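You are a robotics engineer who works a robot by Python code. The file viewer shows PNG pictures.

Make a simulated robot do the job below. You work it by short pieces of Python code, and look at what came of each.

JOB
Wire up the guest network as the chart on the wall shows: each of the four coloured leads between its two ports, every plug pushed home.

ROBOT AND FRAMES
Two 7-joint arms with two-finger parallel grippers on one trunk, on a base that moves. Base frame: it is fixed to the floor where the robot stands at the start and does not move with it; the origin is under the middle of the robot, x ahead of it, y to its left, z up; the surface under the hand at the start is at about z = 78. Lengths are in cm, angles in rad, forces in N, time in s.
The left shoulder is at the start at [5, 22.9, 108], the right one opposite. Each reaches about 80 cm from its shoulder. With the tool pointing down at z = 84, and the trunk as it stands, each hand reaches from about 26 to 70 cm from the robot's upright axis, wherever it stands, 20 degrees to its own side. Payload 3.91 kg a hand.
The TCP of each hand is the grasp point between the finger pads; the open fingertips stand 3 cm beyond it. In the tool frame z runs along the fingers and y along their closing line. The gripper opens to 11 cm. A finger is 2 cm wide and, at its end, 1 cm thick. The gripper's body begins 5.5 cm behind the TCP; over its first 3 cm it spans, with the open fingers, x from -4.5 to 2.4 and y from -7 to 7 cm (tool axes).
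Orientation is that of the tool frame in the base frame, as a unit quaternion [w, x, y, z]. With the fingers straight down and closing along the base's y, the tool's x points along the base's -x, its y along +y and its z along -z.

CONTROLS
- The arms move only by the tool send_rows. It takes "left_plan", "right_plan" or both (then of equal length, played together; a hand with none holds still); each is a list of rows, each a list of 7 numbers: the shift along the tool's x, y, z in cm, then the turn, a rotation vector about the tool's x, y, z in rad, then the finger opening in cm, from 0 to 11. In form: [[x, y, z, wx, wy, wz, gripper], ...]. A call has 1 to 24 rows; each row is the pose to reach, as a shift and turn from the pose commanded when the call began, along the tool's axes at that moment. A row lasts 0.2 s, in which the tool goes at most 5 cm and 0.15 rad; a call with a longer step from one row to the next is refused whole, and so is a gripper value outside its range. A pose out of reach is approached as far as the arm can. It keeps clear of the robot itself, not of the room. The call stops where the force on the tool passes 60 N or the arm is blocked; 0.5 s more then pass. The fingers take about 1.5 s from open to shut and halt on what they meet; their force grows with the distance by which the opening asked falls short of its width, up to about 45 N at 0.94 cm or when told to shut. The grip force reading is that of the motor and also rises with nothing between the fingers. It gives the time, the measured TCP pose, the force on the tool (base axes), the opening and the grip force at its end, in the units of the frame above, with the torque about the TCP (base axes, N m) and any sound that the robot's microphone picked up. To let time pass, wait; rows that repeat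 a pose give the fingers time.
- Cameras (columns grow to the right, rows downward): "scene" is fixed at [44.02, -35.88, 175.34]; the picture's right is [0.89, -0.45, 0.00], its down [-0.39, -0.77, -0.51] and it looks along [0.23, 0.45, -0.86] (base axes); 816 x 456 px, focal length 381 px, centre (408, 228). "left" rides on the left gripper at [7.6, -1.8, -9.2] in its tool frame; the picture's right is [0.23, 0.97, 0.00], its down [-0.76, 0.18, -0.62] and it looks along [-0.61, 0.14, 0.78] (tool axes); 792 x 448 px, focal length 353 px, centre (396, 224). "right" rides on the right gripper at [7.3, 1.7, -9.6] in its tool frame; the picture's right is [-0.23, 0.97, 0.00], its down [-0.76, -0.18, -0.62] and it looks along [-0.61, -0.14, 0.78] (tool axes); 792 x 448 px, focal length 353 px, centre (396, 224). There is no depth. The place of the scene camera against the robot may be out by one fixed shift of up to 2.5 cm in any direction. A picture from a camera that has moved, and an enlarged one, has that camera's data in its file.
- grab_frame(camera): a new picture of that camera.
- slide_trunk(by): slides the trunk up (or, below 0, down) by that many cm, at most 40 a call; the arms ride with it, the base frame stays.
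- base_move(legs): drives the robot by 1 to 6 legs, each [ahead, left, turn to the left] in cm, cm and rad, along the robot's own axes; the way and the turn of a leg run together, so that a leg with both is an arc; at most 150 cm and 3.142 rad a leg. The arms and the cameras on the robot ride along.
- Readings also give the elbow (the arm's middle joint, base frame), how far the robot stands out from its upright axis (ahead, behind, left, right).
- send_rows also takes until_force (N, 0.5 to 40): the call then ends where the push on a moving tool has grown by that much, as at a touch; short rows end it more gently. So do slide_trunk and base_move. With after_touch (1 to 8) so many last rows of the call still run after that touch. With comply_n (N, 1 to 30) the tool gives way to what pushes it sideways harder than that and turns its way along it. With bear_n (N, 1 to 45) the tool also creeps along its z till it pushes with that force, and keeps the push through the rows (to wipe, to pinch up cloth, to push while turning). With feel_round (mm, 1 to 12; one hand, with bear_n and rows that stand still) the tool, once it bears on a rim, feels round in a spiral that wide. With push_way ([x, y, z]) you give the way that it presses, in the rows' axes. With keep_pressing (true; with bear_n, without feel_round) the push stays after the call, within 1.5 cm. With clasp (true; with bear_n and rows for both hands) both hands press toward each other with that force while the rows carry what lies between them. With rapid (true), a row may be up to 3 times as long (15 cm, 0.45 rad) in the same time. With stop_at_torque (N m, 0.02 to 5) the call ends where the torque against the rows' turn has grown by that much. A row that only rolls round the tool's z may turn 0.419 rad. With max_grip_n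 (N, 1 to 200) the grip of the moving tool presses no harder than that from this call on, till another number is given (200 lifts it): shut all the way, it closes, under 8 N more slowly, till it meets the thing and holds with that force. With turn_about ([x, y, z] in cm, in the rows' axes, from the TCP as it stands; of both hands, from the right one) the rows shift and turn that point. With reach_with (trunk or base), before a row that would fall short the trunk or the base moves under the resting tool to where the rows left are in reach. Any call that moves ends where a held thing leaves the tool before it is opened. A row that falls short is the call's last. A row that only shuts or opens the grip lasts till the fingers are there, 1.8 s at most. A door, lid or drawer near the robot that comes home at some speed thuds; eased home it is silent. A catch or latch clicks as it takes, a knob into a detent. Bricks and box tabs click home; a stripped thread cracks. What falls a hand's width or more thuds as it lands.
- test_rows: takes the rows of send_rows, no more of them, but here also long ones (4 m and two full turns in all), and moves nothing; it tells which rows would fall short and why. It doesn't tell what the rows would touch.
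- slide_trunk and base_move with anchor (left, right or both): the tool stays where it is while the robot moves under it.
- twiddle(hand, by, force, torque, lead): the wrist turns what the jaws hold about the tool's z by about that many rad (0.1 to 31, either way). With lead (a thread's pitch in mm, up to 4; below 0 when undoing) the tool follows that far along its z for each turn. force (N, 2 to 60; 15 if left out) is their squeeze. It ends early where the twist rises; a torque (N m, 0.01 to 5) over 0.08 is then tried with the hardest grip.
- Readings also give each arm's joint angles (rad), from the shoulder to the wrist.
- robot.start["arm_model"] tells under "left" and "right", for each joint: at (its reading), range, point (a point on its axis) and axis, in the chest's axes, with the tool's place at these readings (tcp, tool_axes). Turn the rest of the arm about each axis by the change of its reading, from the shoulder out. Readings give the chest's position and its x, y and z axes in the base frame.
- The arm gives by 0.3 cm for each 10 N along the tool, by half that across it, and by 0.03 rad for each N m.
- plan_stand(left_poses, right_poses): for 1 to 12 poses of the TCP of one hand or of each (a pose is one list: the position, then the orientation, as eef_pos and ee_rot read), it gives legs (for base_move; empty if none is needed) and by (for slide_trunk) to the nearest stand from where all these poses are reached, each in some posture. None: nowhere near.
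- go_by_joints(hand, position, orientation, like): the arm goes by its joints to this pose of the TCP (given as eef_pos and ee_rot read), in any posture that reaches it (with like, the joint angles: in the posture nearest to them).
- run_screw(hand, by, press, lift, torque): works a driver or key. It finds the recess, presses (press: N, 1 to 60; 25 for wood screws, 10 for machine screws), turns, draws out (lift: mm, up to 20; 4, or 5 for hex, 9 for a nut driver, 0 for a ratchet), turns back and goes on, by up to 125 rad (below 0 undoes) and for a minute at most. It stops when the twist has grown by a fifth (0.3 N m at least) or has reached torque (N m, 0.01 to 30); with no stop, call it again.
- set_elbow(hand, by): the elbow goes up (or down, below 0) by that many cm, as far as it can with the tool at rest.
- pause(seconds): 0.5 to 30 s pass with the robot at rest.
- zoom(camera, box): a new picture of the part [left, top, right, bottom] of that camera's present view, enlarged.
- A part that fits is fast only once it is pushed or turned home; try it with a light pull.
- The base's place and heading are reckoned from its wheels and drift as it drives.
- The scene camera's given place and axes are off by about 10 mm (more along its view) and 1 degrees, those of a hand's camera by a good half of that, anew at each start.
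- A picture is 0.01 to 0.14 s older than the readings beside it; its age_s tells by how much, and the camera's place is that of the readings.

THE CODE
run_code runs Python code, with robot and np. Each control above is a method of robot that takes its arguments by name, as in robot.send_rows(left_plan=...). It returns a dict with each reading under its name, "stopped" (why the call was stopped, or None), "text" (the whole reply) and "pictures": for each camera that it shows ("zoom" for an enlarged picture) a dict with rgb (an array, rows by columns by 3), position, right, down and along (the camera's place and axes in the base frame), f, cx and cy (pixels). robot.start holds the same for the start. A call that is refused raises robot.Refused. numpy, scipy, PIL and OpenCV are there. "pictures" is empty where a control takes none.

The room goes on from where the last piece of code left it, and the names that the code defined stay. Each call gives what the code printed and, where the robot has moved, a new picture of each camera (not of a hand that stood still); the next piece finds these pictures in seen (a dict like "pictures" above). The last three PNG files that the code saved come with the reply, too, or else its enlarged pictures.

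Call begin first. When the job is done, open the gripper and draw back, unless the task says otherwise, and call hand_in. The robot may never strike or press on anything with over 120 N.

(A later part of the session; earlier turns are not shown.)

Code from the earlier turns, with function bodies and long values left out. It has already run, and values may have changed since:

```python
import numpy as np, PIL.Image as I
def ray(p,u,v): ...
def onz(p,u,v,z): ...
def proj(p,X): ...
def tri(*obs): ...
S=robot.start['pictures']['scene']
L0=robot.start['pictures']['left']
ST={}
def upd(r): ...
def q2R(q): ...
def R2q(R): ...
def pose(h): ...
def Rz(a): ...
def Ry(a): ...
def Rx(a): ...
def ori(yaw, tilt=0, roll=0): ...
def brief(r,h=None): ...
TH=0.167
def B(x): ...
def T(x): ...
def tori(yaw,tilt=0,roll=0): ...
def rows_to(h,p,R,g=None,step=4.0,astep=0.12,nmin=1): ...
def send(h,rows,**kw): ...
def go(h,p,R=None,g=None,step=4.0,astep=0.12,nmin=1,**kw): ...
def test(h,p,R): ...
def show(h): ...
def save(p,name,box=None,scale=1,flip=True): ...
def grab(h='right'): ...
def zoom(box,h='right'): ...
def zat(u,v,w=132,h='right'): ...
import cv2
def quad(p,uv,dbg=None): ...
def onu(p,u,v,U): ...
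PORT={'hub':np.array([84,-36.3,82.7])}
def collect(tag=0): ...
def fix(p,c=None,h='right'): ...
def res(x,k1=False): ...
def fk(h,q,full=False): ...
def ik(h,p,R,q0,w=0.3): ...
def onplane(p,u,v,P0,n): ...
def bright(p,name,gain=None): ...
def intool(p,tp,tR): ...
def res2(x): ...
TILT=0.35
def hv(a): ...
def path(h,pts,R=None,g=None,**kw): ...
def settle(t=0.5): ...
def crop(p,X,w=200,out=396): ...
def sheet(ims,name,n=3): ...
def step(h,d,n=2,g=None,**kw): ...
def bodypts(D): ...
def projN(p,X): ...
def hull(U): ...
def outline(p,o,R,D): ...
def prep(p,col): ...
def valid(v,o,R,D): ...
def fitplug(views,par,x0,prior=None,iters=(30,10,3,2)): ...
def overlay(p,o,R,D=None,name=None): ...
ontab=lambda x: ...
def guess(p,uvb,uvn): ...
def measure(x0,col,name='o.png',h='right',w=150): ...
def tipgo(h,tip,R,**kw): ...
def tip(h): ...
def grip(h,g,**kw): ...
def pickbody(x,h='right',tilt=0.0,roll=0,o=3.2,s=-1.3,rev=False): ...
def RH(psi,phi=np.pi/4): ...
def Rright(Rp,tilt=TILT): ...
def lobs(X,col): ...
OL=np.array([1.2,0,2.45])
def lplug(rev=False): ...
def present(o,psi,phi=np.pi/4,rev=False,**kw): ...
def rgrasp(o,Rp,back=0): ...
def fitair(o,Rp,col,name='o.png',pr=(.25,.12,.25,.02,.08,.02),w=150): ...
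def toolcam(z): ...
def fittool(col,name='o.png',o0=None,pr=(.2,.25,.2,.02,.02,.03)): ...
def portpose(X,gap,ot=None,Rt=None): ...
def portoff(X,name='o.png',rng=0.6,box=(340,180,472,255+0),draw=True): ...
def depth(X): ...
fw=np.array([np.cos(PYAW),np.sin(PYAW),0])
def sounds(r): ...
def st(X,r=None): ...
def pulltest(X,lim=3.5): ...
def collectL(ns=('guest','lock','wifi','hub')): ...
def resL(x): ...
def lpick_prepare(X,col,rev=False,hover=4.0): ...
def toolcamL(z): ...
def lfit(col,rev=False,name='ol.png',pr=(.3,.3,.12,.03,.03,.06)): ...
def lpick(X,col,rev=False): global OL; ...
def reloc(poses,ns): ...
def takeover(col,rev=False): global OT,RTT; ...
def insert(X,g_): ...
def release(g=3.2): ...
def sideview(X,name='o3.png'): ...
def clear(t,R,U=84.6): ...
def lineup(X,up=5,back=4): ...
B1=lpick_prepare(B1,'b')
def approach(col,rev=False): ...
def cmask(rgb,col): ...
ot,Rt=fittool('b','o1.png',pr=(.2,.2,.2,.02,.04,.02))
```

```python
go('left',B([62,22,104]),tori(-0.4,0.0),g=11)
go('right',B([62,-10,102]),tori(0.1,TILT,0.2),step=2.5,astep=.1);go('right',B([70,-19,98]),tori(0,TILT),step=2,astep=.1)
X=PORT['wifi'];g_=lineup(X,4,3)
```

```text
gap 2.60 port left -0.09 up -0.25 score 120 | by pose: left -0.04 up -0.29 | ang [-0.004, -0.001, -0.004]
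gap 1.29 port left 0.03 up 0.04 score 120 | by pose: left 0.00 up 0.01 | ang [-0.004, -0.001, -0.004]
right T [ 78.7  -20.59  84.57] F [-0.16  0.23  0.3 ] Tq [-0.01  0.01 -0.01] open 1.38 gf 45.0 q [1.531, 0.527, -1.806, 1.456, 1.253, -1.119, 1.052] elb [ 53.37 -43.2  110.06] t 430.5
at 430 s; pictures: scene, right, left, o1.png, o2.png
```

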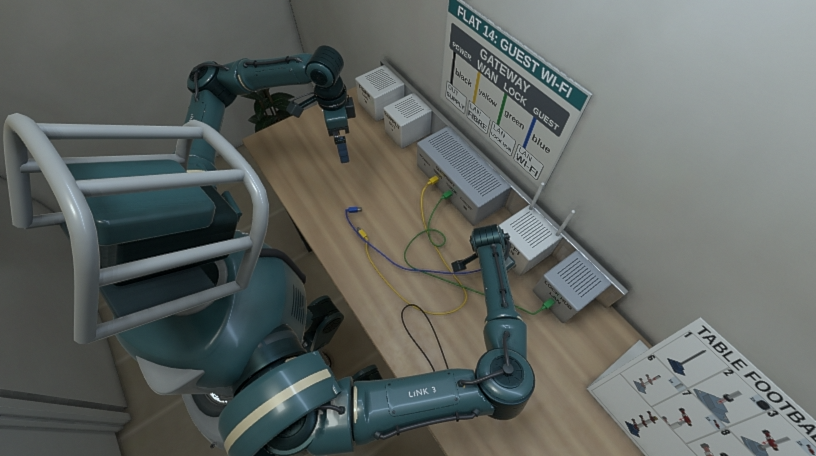

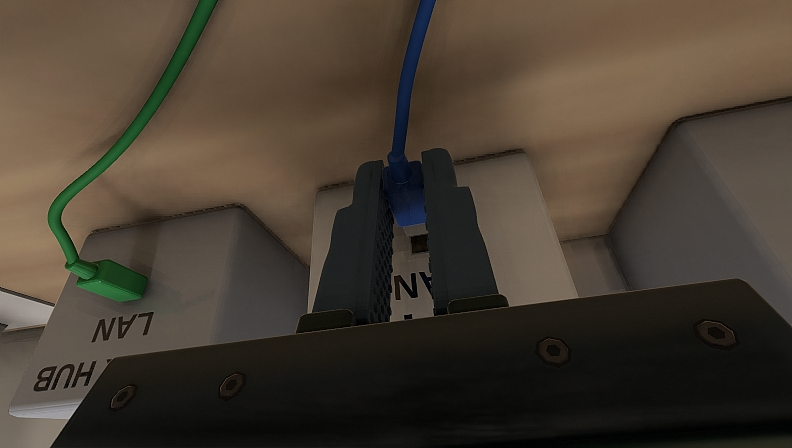

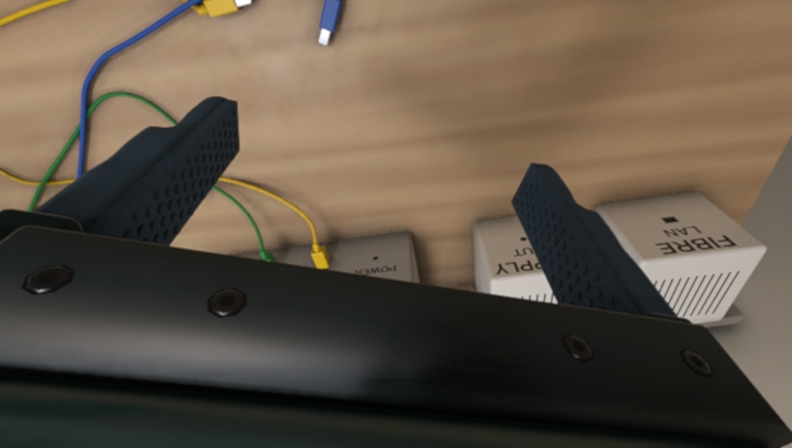

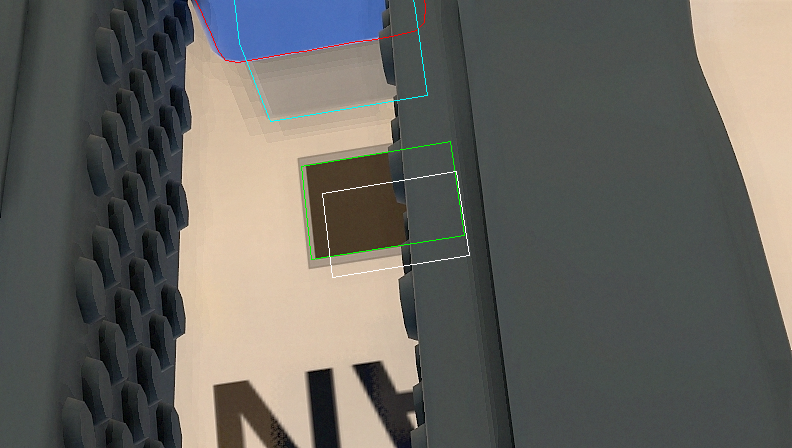

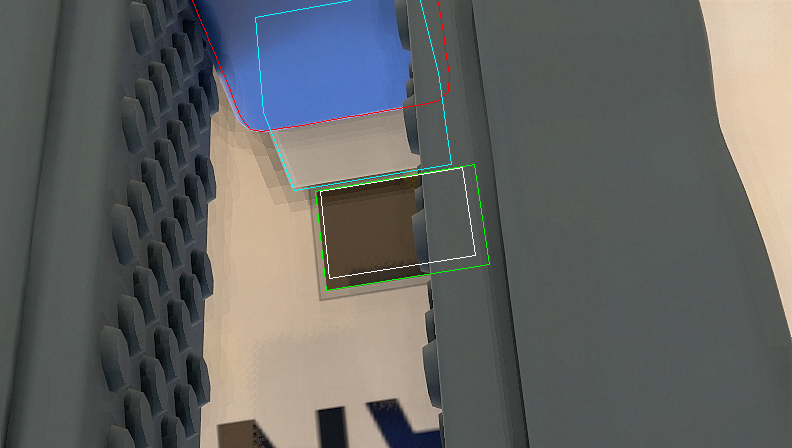

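```python
go('left',B([70,2,91]),tori(-1.0,0.62),g=8)
if insert(X,g_):
    pulltest(X);release()
sideview(X)
```

```text
depth [-0.29 -0.11  0.07] F [-0.31 -0.66 -0.3 ] []
depth [ 0.57 -0.04  0.03] F [-3.73  0.73 -1.4 ] []
depth [1.36 0.01 0.09] F [-8.13  1.68 -0.1 ] ['heard: snap']
depth [ 1.36 -0.    0.09] F [-16.56  -0.15   2.1 ] []
snap ['heard: snap']
depth [ 1.37 -0.    0.09] F [-10.29  -0.29   0.9 ] []
depth [1.37 0.   0.09] F [-5.2  -0.14  0.5 ] []
depth [1.36 0.   0.11] F [-0.14  3.37 -0.7 ] []
depth [1.36 0.   0.1 ] F [-0.55  2.73 -2.1 ] []
depth [ 1.36 -0.    0.1 ] F [ 2.85  1.85 -3.3 ] []
depth [ 1.35 -0.    0.1 ] F [ 4.66  3.58 -3.1 ] []
depth [ 1.35 -0.    0.1 ] F [ 1.48  2.18 -0.3 ] []
right open 3.15 gf 0.0
[]
[]
at 452 s; pictures: scene, right, left, o3.png
```

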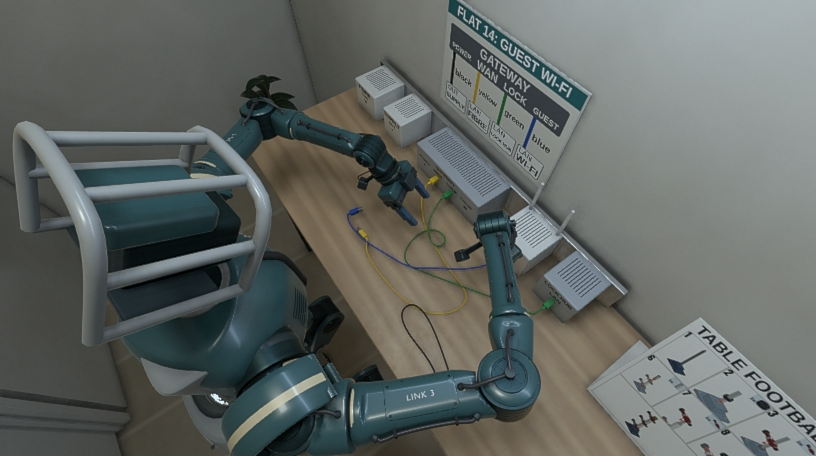

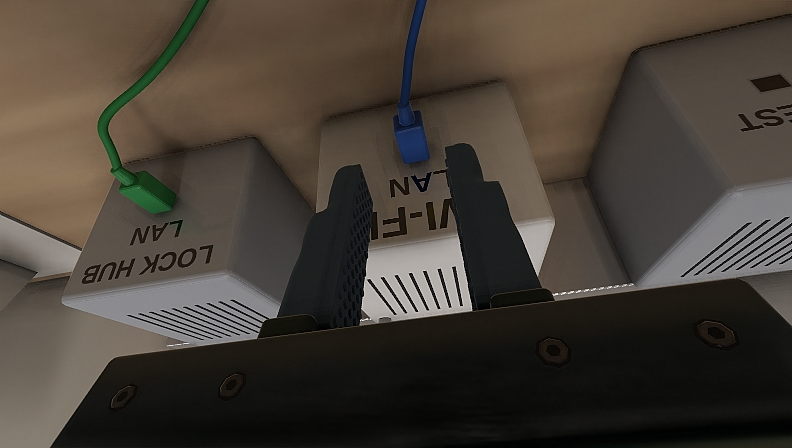

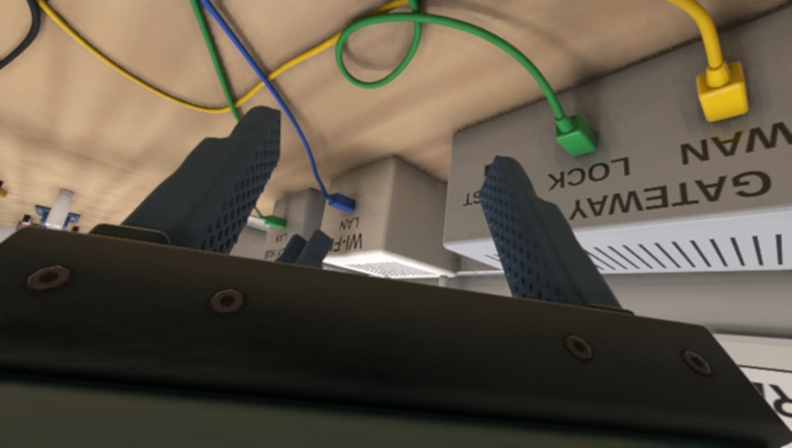

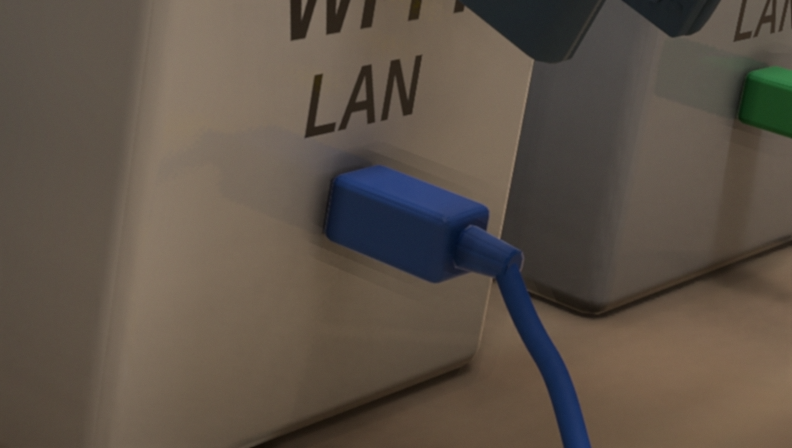

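```python
go('right',B([68,-22,96]),tori(0.1,0.35));go('right',B([58,-32,100]),tori(0.3,0.3),g=4)
go('left',B([62,10,95]),tori(-0.4,0.2),g=8);go('left',B([58,17,90]),tori(0.0,0.0),g=8);settle();show('left')
```

```text
left T [57.85 16.79 90.12] F [-0.95 -0.24 -0.3 ] Tq [ 0.01 -0.   -0.01] open 8.0 gf 0.1 q [1.422, 1.045, -1.45, 2.161, 1.51, -1.606, 1.115] elb [ 43.05  42.78 108.51] t 458.4
at 458 s; pictures: scene, right, left
```

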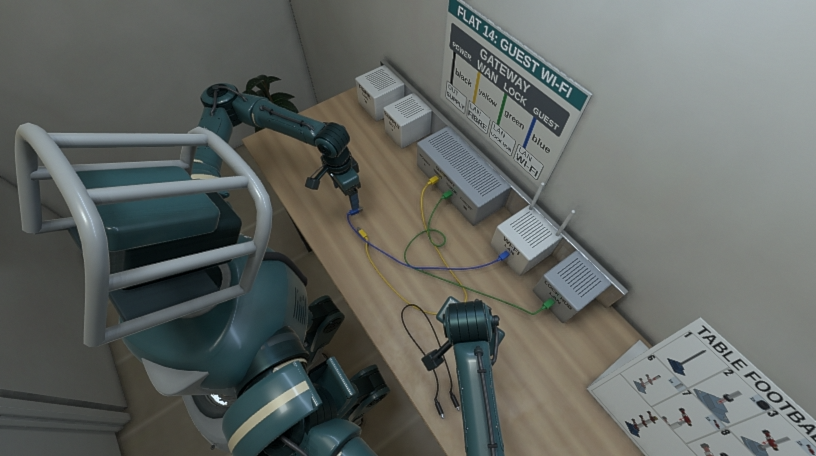

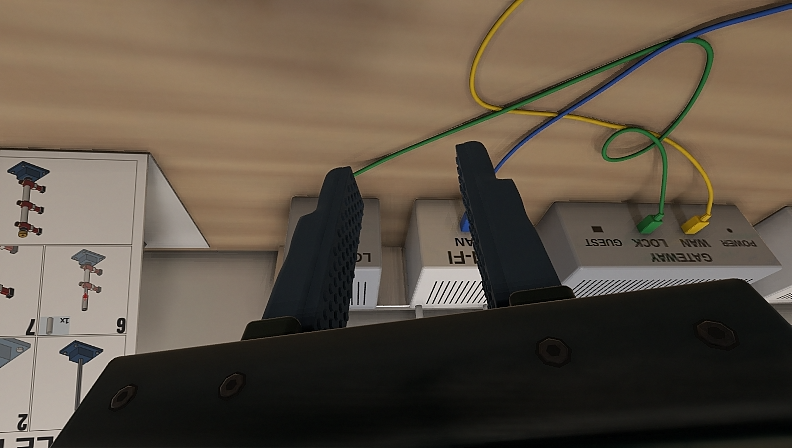

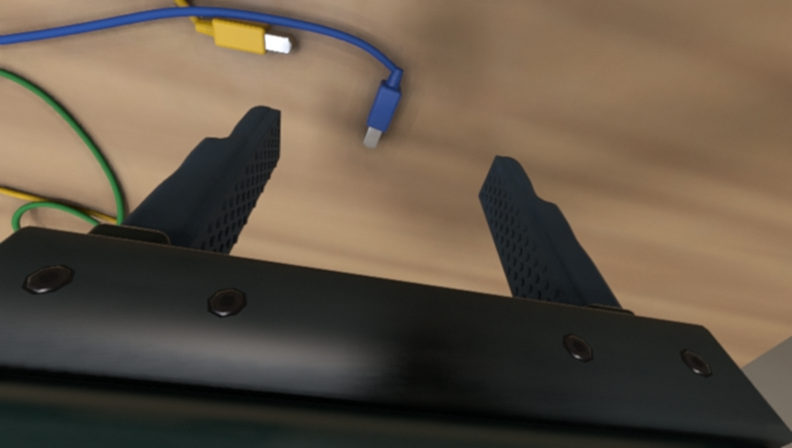

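```python
p=fix(grab('left'),h='left');B2=measure(guess(p,(398,70),(370,147)),'b','o1.png',h='left',w=132)
B2=lpick_prepare(B2,'b')
lpick(B2,'b')
```

```text
plug [60.342, 16.48, -0.186] 1.79 [108]
plug [60.17, 16.46, -0.192] 2.9 [107]
tip [61.49 16.15 78.32] [61.4  16.22 78.25]
in left tool [1.28, 0.04, 2.55] [-0.026, -0.005, 0.015] 1.15 [108]
left open 0.67 gf 45.0
in left tool [1.19, -0.04, 2.49] [-0.009, -0.006, 0.007] 0.5 [88]
left T [61.48 16.23 84.26] F [-0.06  0.82  0.1 ] Tq [ 0.02 -0.    0.  ] open 0.67 gf 45.6 q [1.309, 0.955, -1.492, 2.002, 1.372, -1.508, 0.859] elb [ 44.56  41.23 105.64] t 466.3
at 466 s; pictures: scene, left, o.png, ol1.png, ol2.png
```

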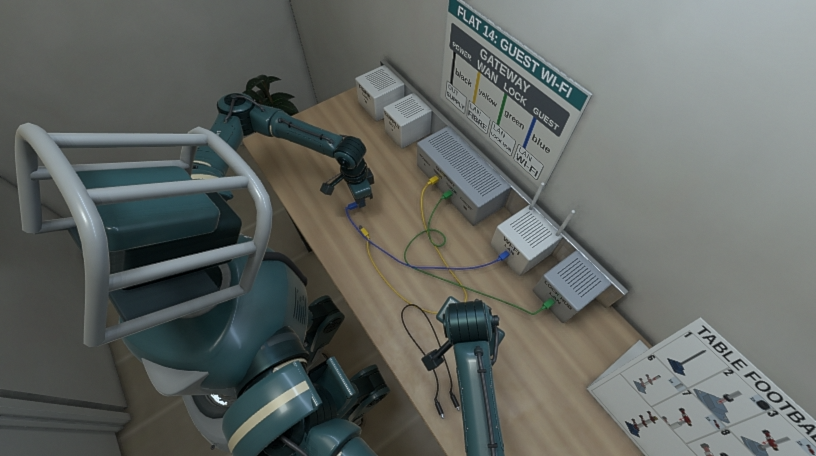

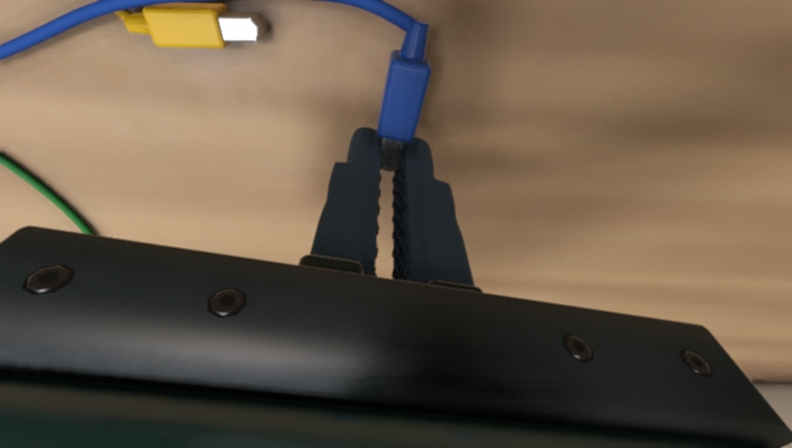

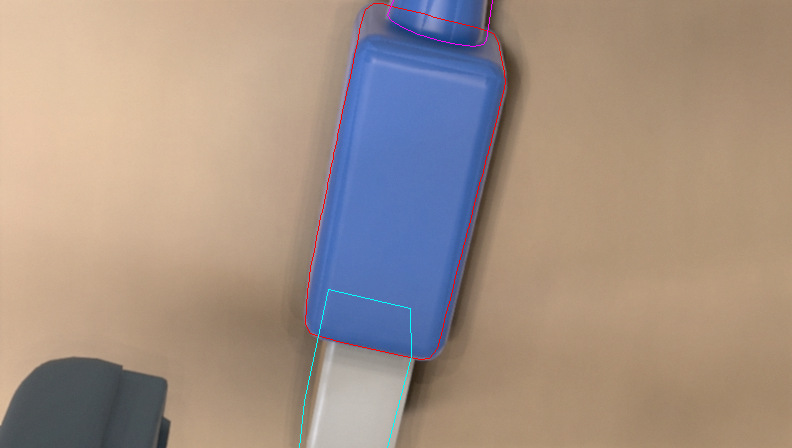

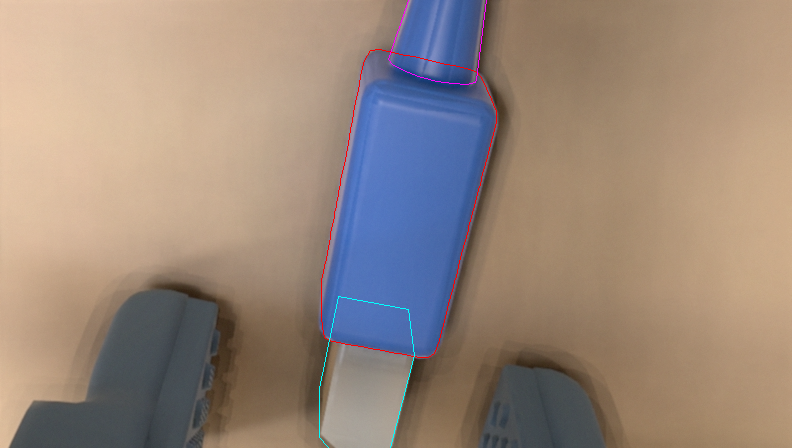

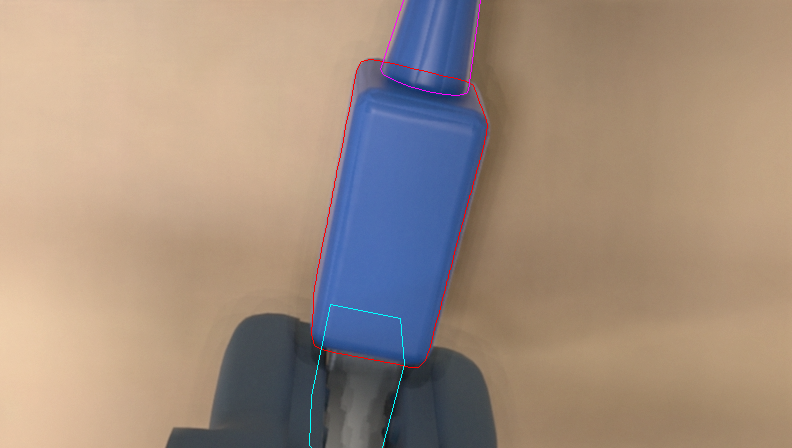

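```python
tipgo('left',[63,12,89],tori(0.0,0),step=2.5)
present([65,1,89],0.35,step=2.5,astep=.1);settle();show('left')
o,Rp=lplug();P,RR=rgrasp(o,Rp,8);go('right',P,RR,g=3.6,step=3);settle()
```

```text
left T [65.37  3.03 90.85] F [ 0.66 -0.31 -0.2 ] Tq [ 0.01  0.04 -0.01] open 0.67 gf 45.5 q [1.121, 0.93, -1.246, 2.032, 1.468, -0.873, 1.353] elb [ 44.21  40.69 102.55] t 470.2
at 474 s; pictures: scene, right, left
```

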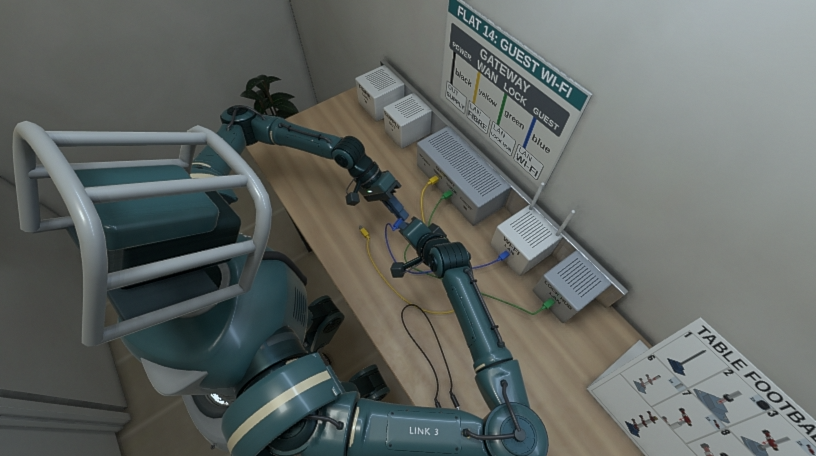

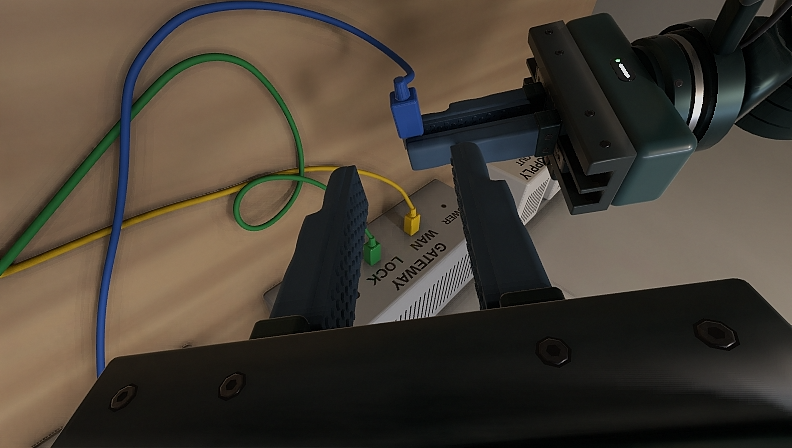

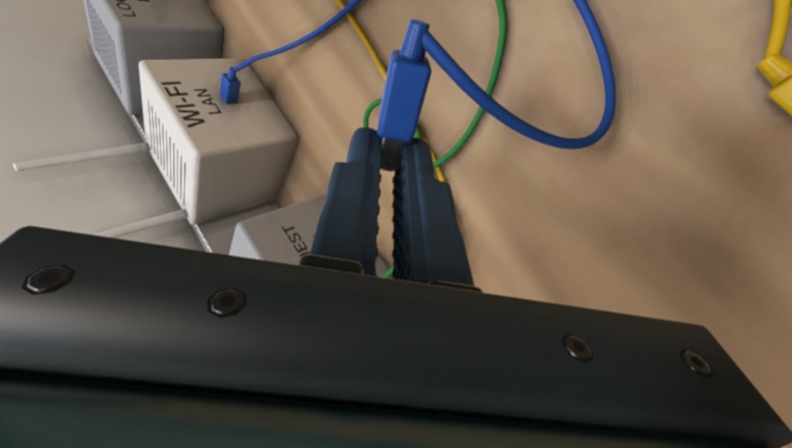

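```python
ot=approach('b')
if ot is not False: takeover('b')
```

```text
air [-0.011, 0.094, -0.053, -0.009, -0.002, -0.0] 1.55 [65]
in tool [-1.655, -0.238, 2.696] [-0.012, -0.005, -0.002] 1.57 [75]
in tool [-1.645, -0.23, 2.688] [-0.016, -0.01, 0.001] 1.64 [73]
in tool [-1.58, 0.044, 2.644] [-0.015, 0.005, 0.007] 1.25 [57]
right open 1.36 gf 44.7
right T [63.11 -1.21 90.41] F [0.5  1.74 0.5 ] Tq [0.01 0.01 0.02] open 1.36 gf 44.5 q [1.477, 0.559, -1.71, 1.89, 1.566, -0.583, 1.054] elb [ 52.88 -43.47 107.66] t 480.9
left open 2.97 gf 0.0
in tool [-1.582, -0.015, 2.63] [0.0, -0.0, -0.003] 0.68 [28]
at 483 s; pictures: scene, right, left, o1.png, o2.png, o3.png
```

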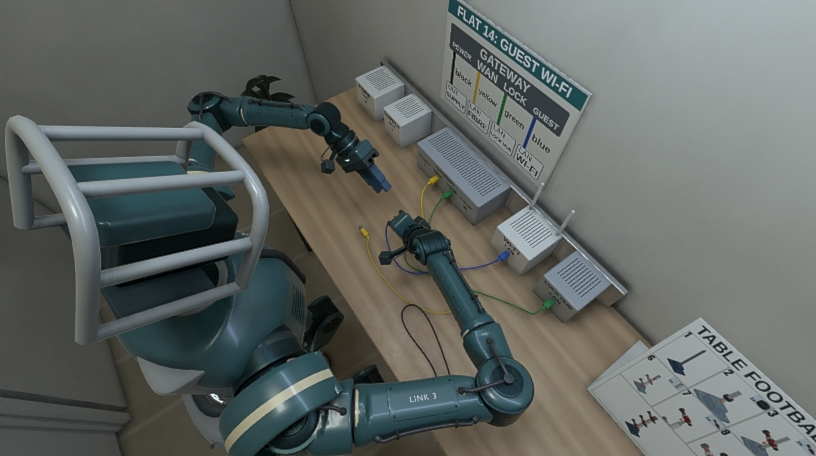

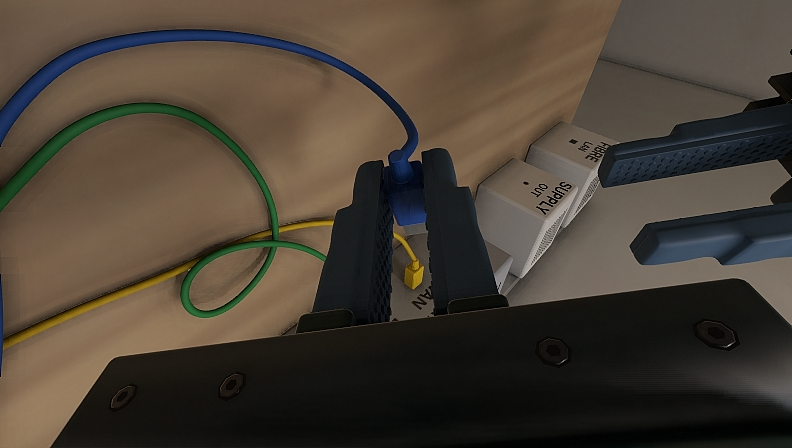

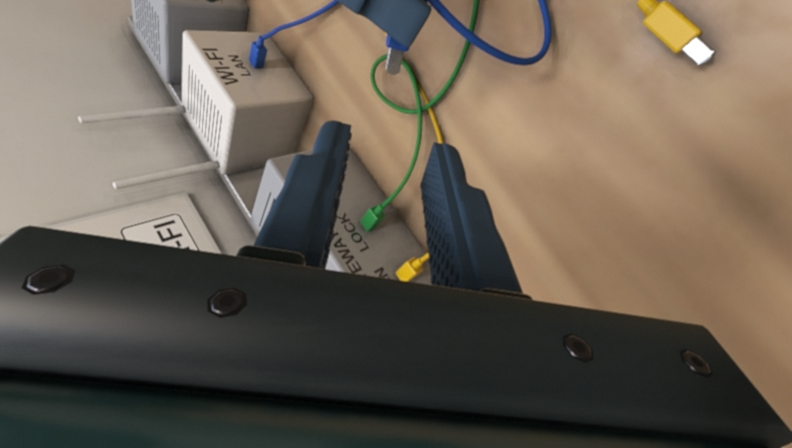

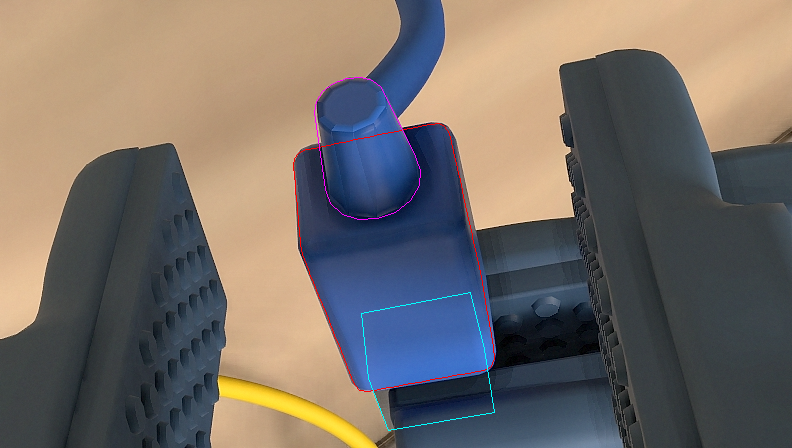

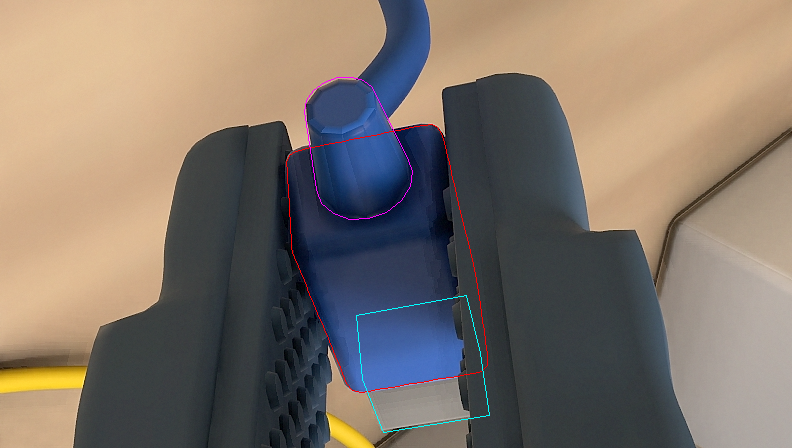

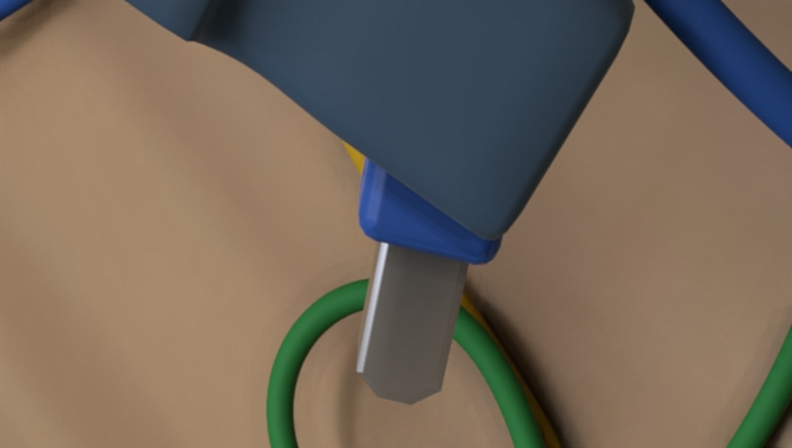

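```python
go('left',B([66,20,98]),tori(-0.5,0.4),g=8)
X=PORT['guest'];g_=lineup(X,5,4)
go('left',B([71,16,90]),tori(-0.95,0.62),g=8);sideview(X)
```

```text
gap 2.47 port left -0.15 up -0.14 score 120 | by pose: left -0.08 up -0.13 | ang [-0.004, 0.003, -0.004]
gap 1.19 port left 0.06 up 0.04 score 120 | by pose: left 0.02 up 0.08 | ang [-0.004, 0.003, -0.004]
right T [78.86 -3.17 84.66] F [-0.77  0.84 -0.4 ] Tq [ 0.    0.01 -0.01] open 1.36 gf 44.6 q [1.595, 0.009, -1.95, 1.114, 1.417, -1.093, 1.211] elb [ 56.53 -27.11 111.92] t 491.5
at 493 s; pictures: scene, right, left, o1.png, o2.png, o3.png
```

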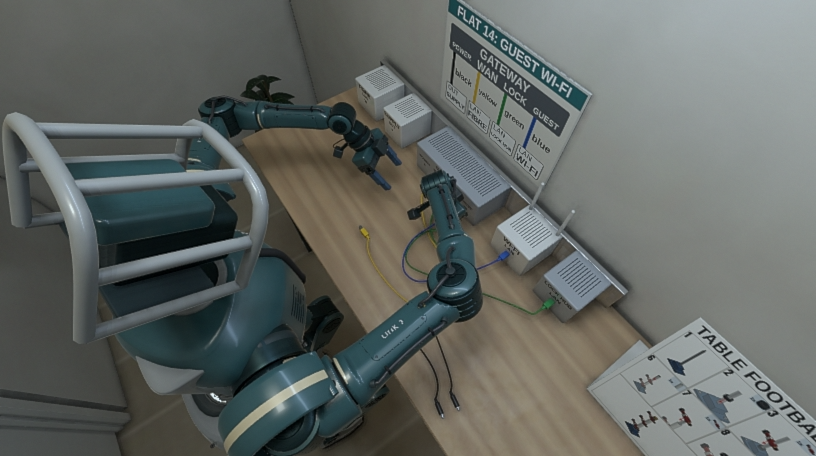

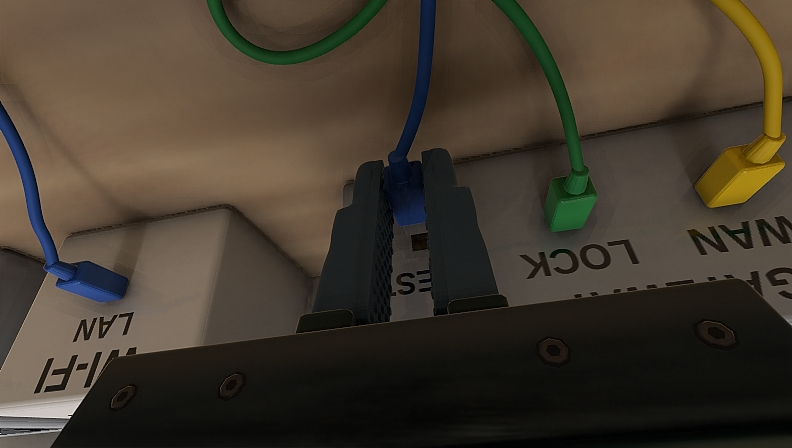

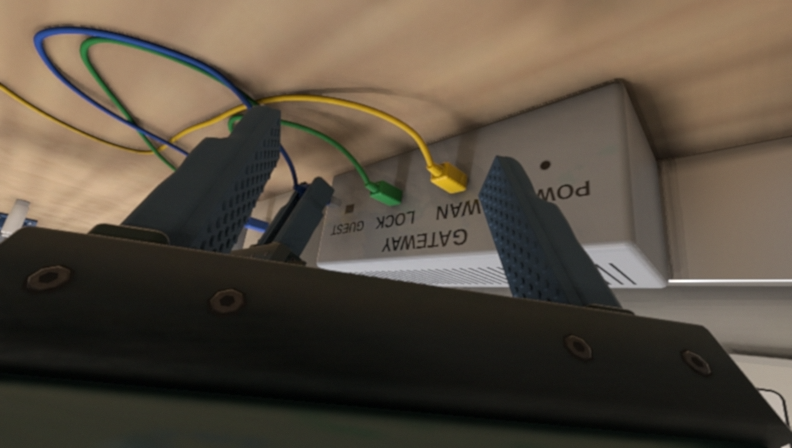

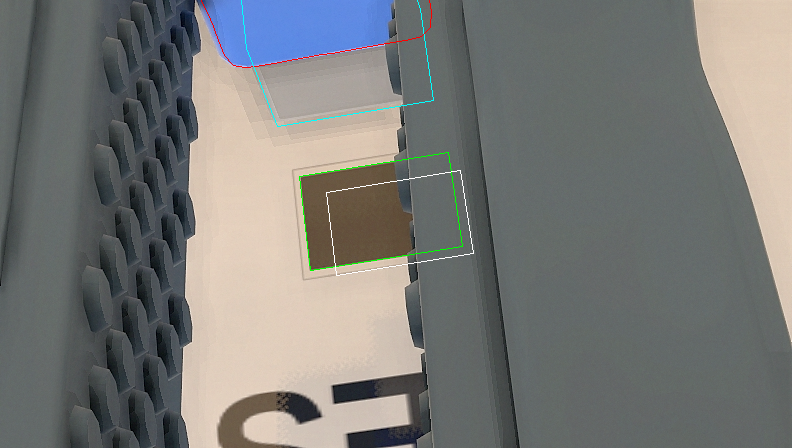

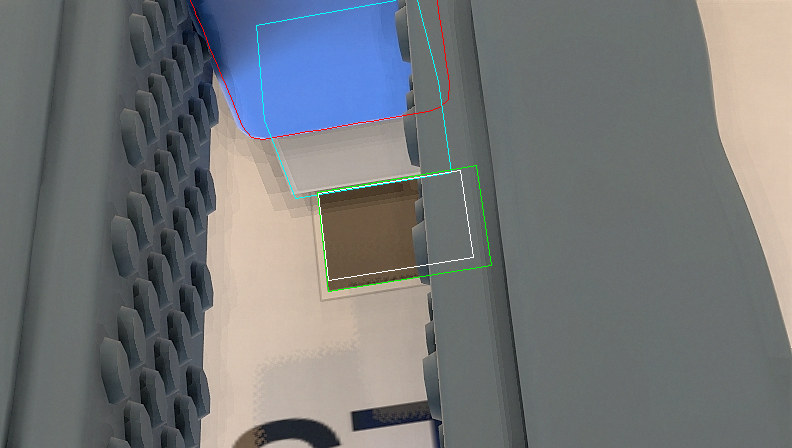

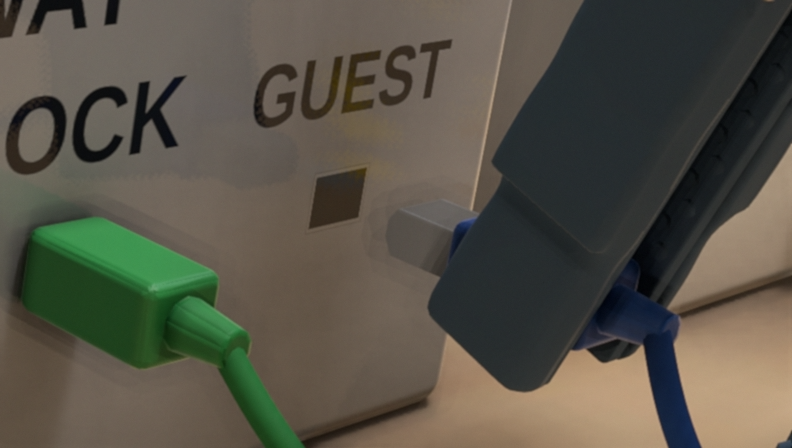

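```python
if insert(X,(g_[0]+.05,g_[1]*.7,g_[2]*.5)):
    pulltest(X);release()
sideview(X)
```

```text
depth [-0.46 -0.01 -0.01] F [ 0.39 -0.07 -0.3 ] []
depth [ 0.58 -0.13 -0.09] F [-3.95 -2.98  0.3 ] []
depth [1.27 0.   0.02] F [-9.79 -3.93  0.9 ] ['heard: snap']
depth [ 1.53  0.08 -0.02] F [-16.    -4.71   2.6 ] []
snap []
at 503 s; pictures: scene, right, o3.png
```

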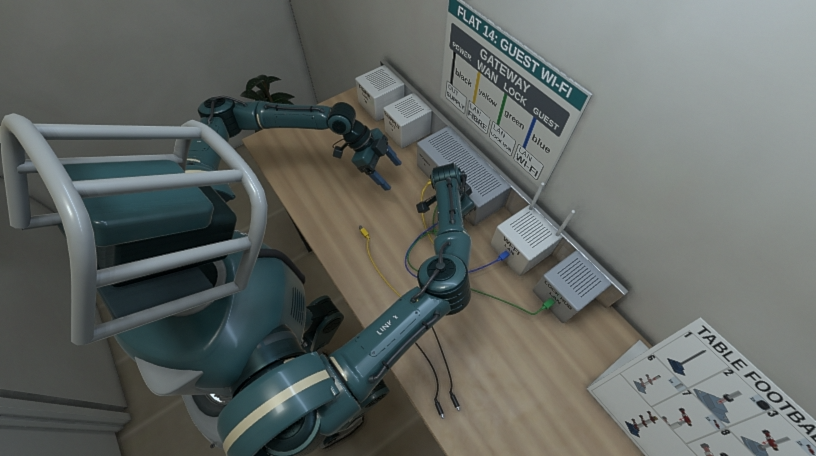

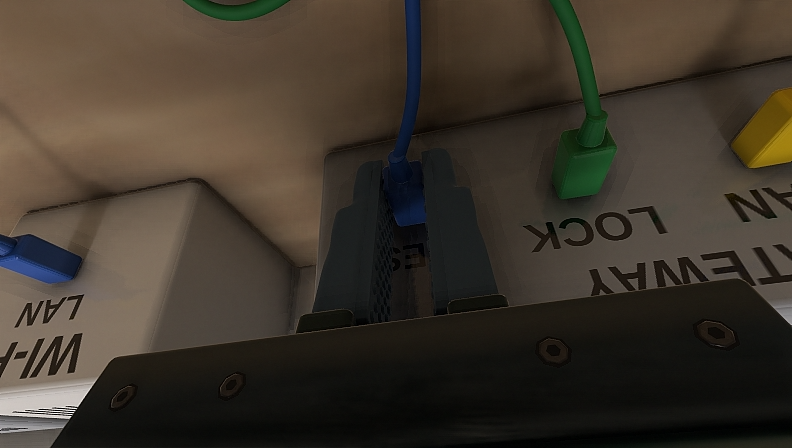

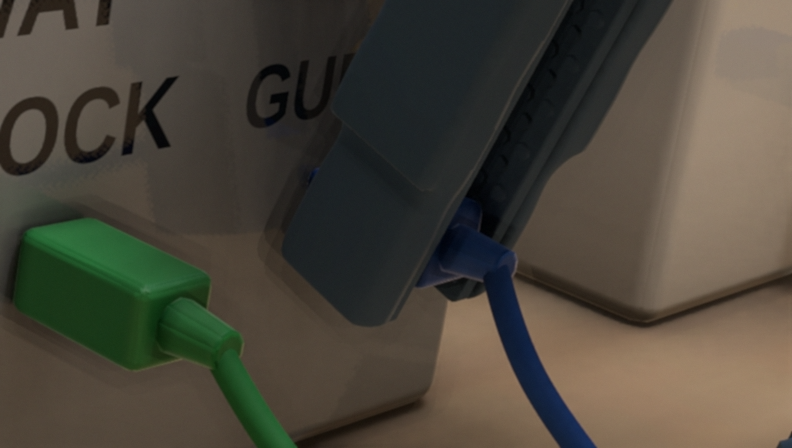

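```python
HEARD=[]
def st(X,r=None):
    r2=settle();s_=(sounds(r) if r else [])+sounds(r2);HEARD.extend(s_);print('depth',depth(X),'F',T(ST['right_force']),s_);return T(ST['right_force'])
def insert(X,g_):
    gap,a,b=g_;HEARD.clear()
    r=step('right',fw*(gap-0.35)+[0,a,b],5,until_force=4);F=st(X,r)
    if r['stopped']: return False
    r=step('right',fw*1.0,10,until_force=7);F=st(X,r)
    if depth(X)[0]<0.35: print('did not enter');return False
    r=step('right',fw*1.2,12,until_force=16);F=st(X,r)
    if F[0]>-11: r=step('right',fw*0.3,3,until_force=18+float(F[0]));F=st(X,r)
    print('heard',HEARD);return any('snap' in s for s in HEARD)
pulltest(X);release();sideview(X)
go('right',B([68,-10,97]),tori(0.1,0.35));go('right',B([58,-28,100]),tori(0.3,0.3),g=4)
go('left',B([62,10,95]),tori(0.3,0.2),g=8);go('left',B([56,8,90]),tori(1.2,0.0),g=8);settle();show('left')
```

```text
depth [ 1.52  0.07 -0.02] F [-9.53 -3.57  1.1 ] []
depth [ 1.53  0.08 -0.01] F [-1.24 -1.92 -0.2 ] []
depth [ 1.52  0.08 -0.01] F [ 2.23 -2.4   0.5 ] []
depth [1.53 0.07 0.  ] F [ 1.07 -0.89 -0.3 ] []
depth [ 1.53  0.07 -0.  ] F [3.88 0.16 0.6 ] []
depth [ 1.52  0.07 -0.02] F [-2.47 -2.63  0.7 ] []
right open 3.16 gf 0.0
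[]
[]
left T [56.01  8.02 90.14] F [0.33 0.15 0.4 ] Tq [ 0.    0.02 -0.03] open 8.01 gf 0.1 q [1.197, 0.752, -1.278, 2.183, 1.367, -1.751, 2.571] elb [ 48.14  36.8  104.17] t 519.5
at 519 s; pictures: scene, right, left, o3.png
```

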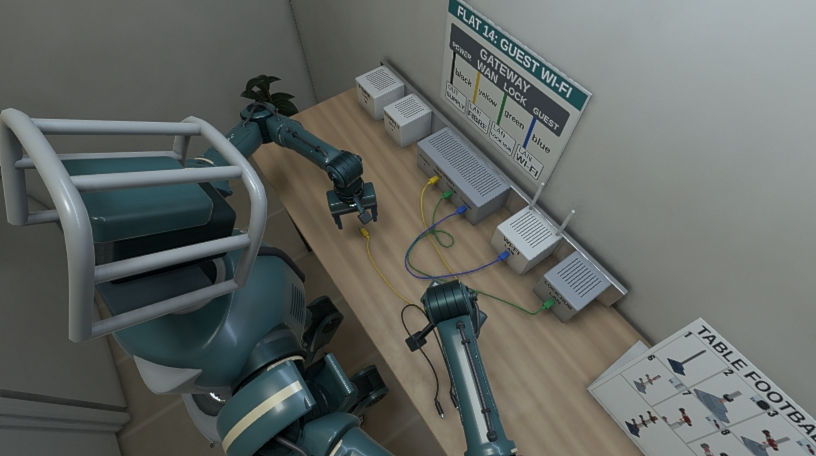

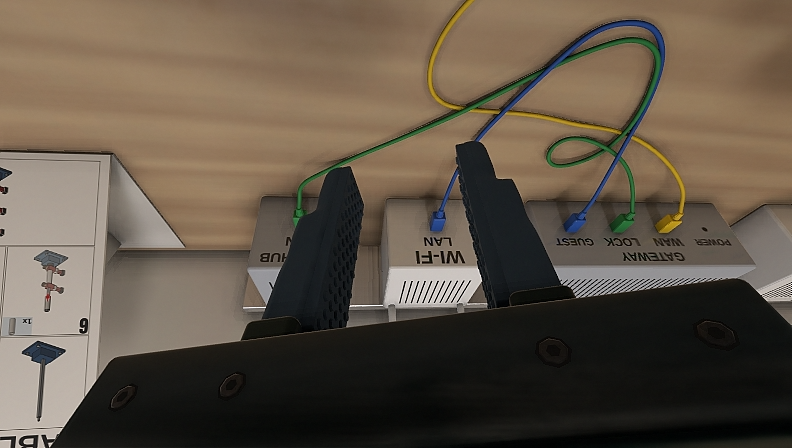

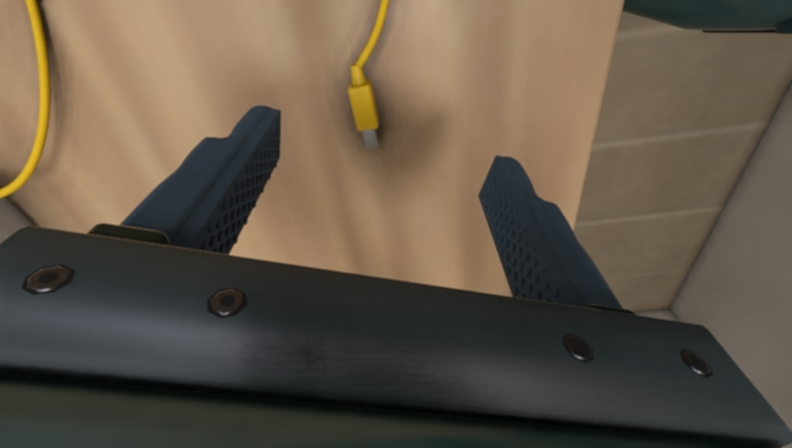

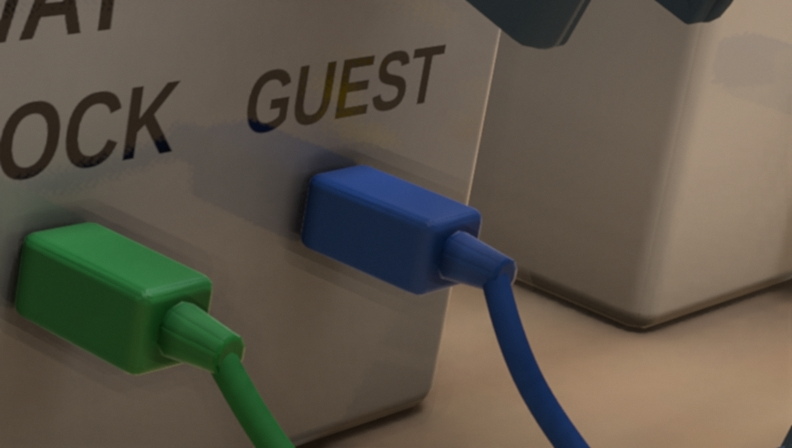

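```python
Lf=fix(L0,h='left')
print('leg foot',T(onz(Lf,533,20,0)),'scene',T(onz(S,308,250,0)))
print('pot',T(onz(Lf,685,68,20)),T(onz(Lf,685,68,30)))
X_,e=tri((S,262,82),(Lf,735,65));print('leaf',T(X_),e)
for z in (50,60,70): print(z,T(onz(S,246,100,z)),T(onz(S,297,108,z)),T(onz(Lf,735,62,z)),T(onz(Lf,712,182,z)))
PORT['fibre']=np.array([84.7,49.3,82.8])
P,R=portpose(PORT['fibre'],-1.6)
qR=np.array([1.53,0.3,-1.8,1.3,1.25,-1.15,1.1]);keep=(ST['chest position'],ST['chest axes'])
for (u,v,a) in [(21,36,0),(21,42,0),(21,36,0.25),(21,32,0.35),(21,40,0.2)]:
    ST['chest position']=B([u,v,108]).tolist();ST['chest axes']=Rz(TH+a).T.tolist()
    q,e=ik('right',P,R,qR);print(u,v,a,q,round(e,2))
ST['chest position'],ST['chest axes']=keep
robot.zoom(camera='scene',box=[200,40,400,270])
```

```text
leg foot [48.07 59.06 -0.  ] scene [49.5  60.83  0.  ]
pot [54.46 97.68 20.  ] [52.29 89.65 30.  ]
leaf [ 32.84 -22.85 161.79] [array([-174.5,   52.8]), array([ 78.1, -98.5])]
50 [ 61.32 119.99  50.  ] [ 78.33 100.68  50.  ] [46.33 82.74 50.  ] [72.99 95.26 50.  ]
60 [ 59.41 107.01  60.  ] [75.07 89.24 60.  ] [44.39 73.45 60.  ] [67.4  84.25 60.  ]
70 [57.51 94.03 70.  ] [71.81 77.8  70.  ] [42.45 64.16 70.  ] [61.8  73.24 70.  ]
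21 36 0 [ 1.46 -0.39 -1.58  0.46  1.22 -1.25  0.92] 1.55
21 42 0 [ 1.52 -0.21 -1.72  0.69  1.35 -1.24  0.98] 0.01
21 36 0.25 [ 1.55  0.04 -1.74  0.91  1.33 -1.28  1.21] 0.0
21 32 0.35 [ 1.55  0.07 -1.75  0.89  1.33 -1.3   1.26] 0.0
21 40 0.2 [ 1.56  0.1  -1.75  1.01  1.33 -1.27  1.2 ] 0.0
at 519 s; pictures: 837_zoom.png
```

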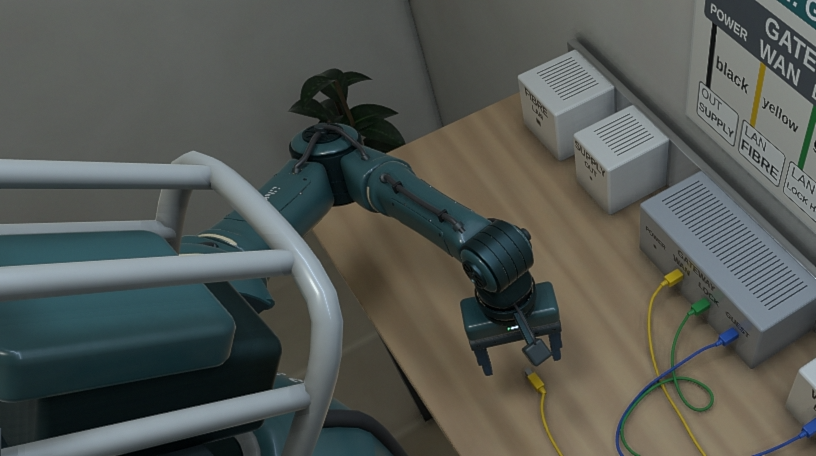

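```python
p=fix(grab('left'),h='left');Y1=measure(guess(p,(357,67),(372,147)),'y','o1.png',h='left',w=132)
go('left',B([57,11,90]),tori(-0.2,0.0),g=3.2)
Y1=lpick_prepare(Y1,'y',rev=True)
lpick(Y1,'y',rev=True)
```

```text
plug [57.514, 10.1, 1.6] 2.79 [108]
plug [57.713, 10.134, 1.557] 1.7 [94]
tip [57.88 11.32 78.2 ] [57.73 11.38 78.25]
in left tool [-1.15, -0.28, 2.39] [0.023, 0.005, 0.008] 0.64 [95]
left open 0.66 gf 45.3
in left tool [-1.25, 0.01, 2.48] [-0.001, 0.008, -0.001] 0.37 [23]
left T [57.41 11.4  84.06] F [-0.28  0.15  0.8 ] Tq [-0.05 -0.    0.  ] open 0.66 gf 45.4 q [1.211, 0.859, -1.491, 2.11, 1.267, -1.525, -0.33] elb [ 46.25  39.18 105.42] t 532.1
at 532 s; pictures: scene, left, o.png, ol1.png, ol2.png
```

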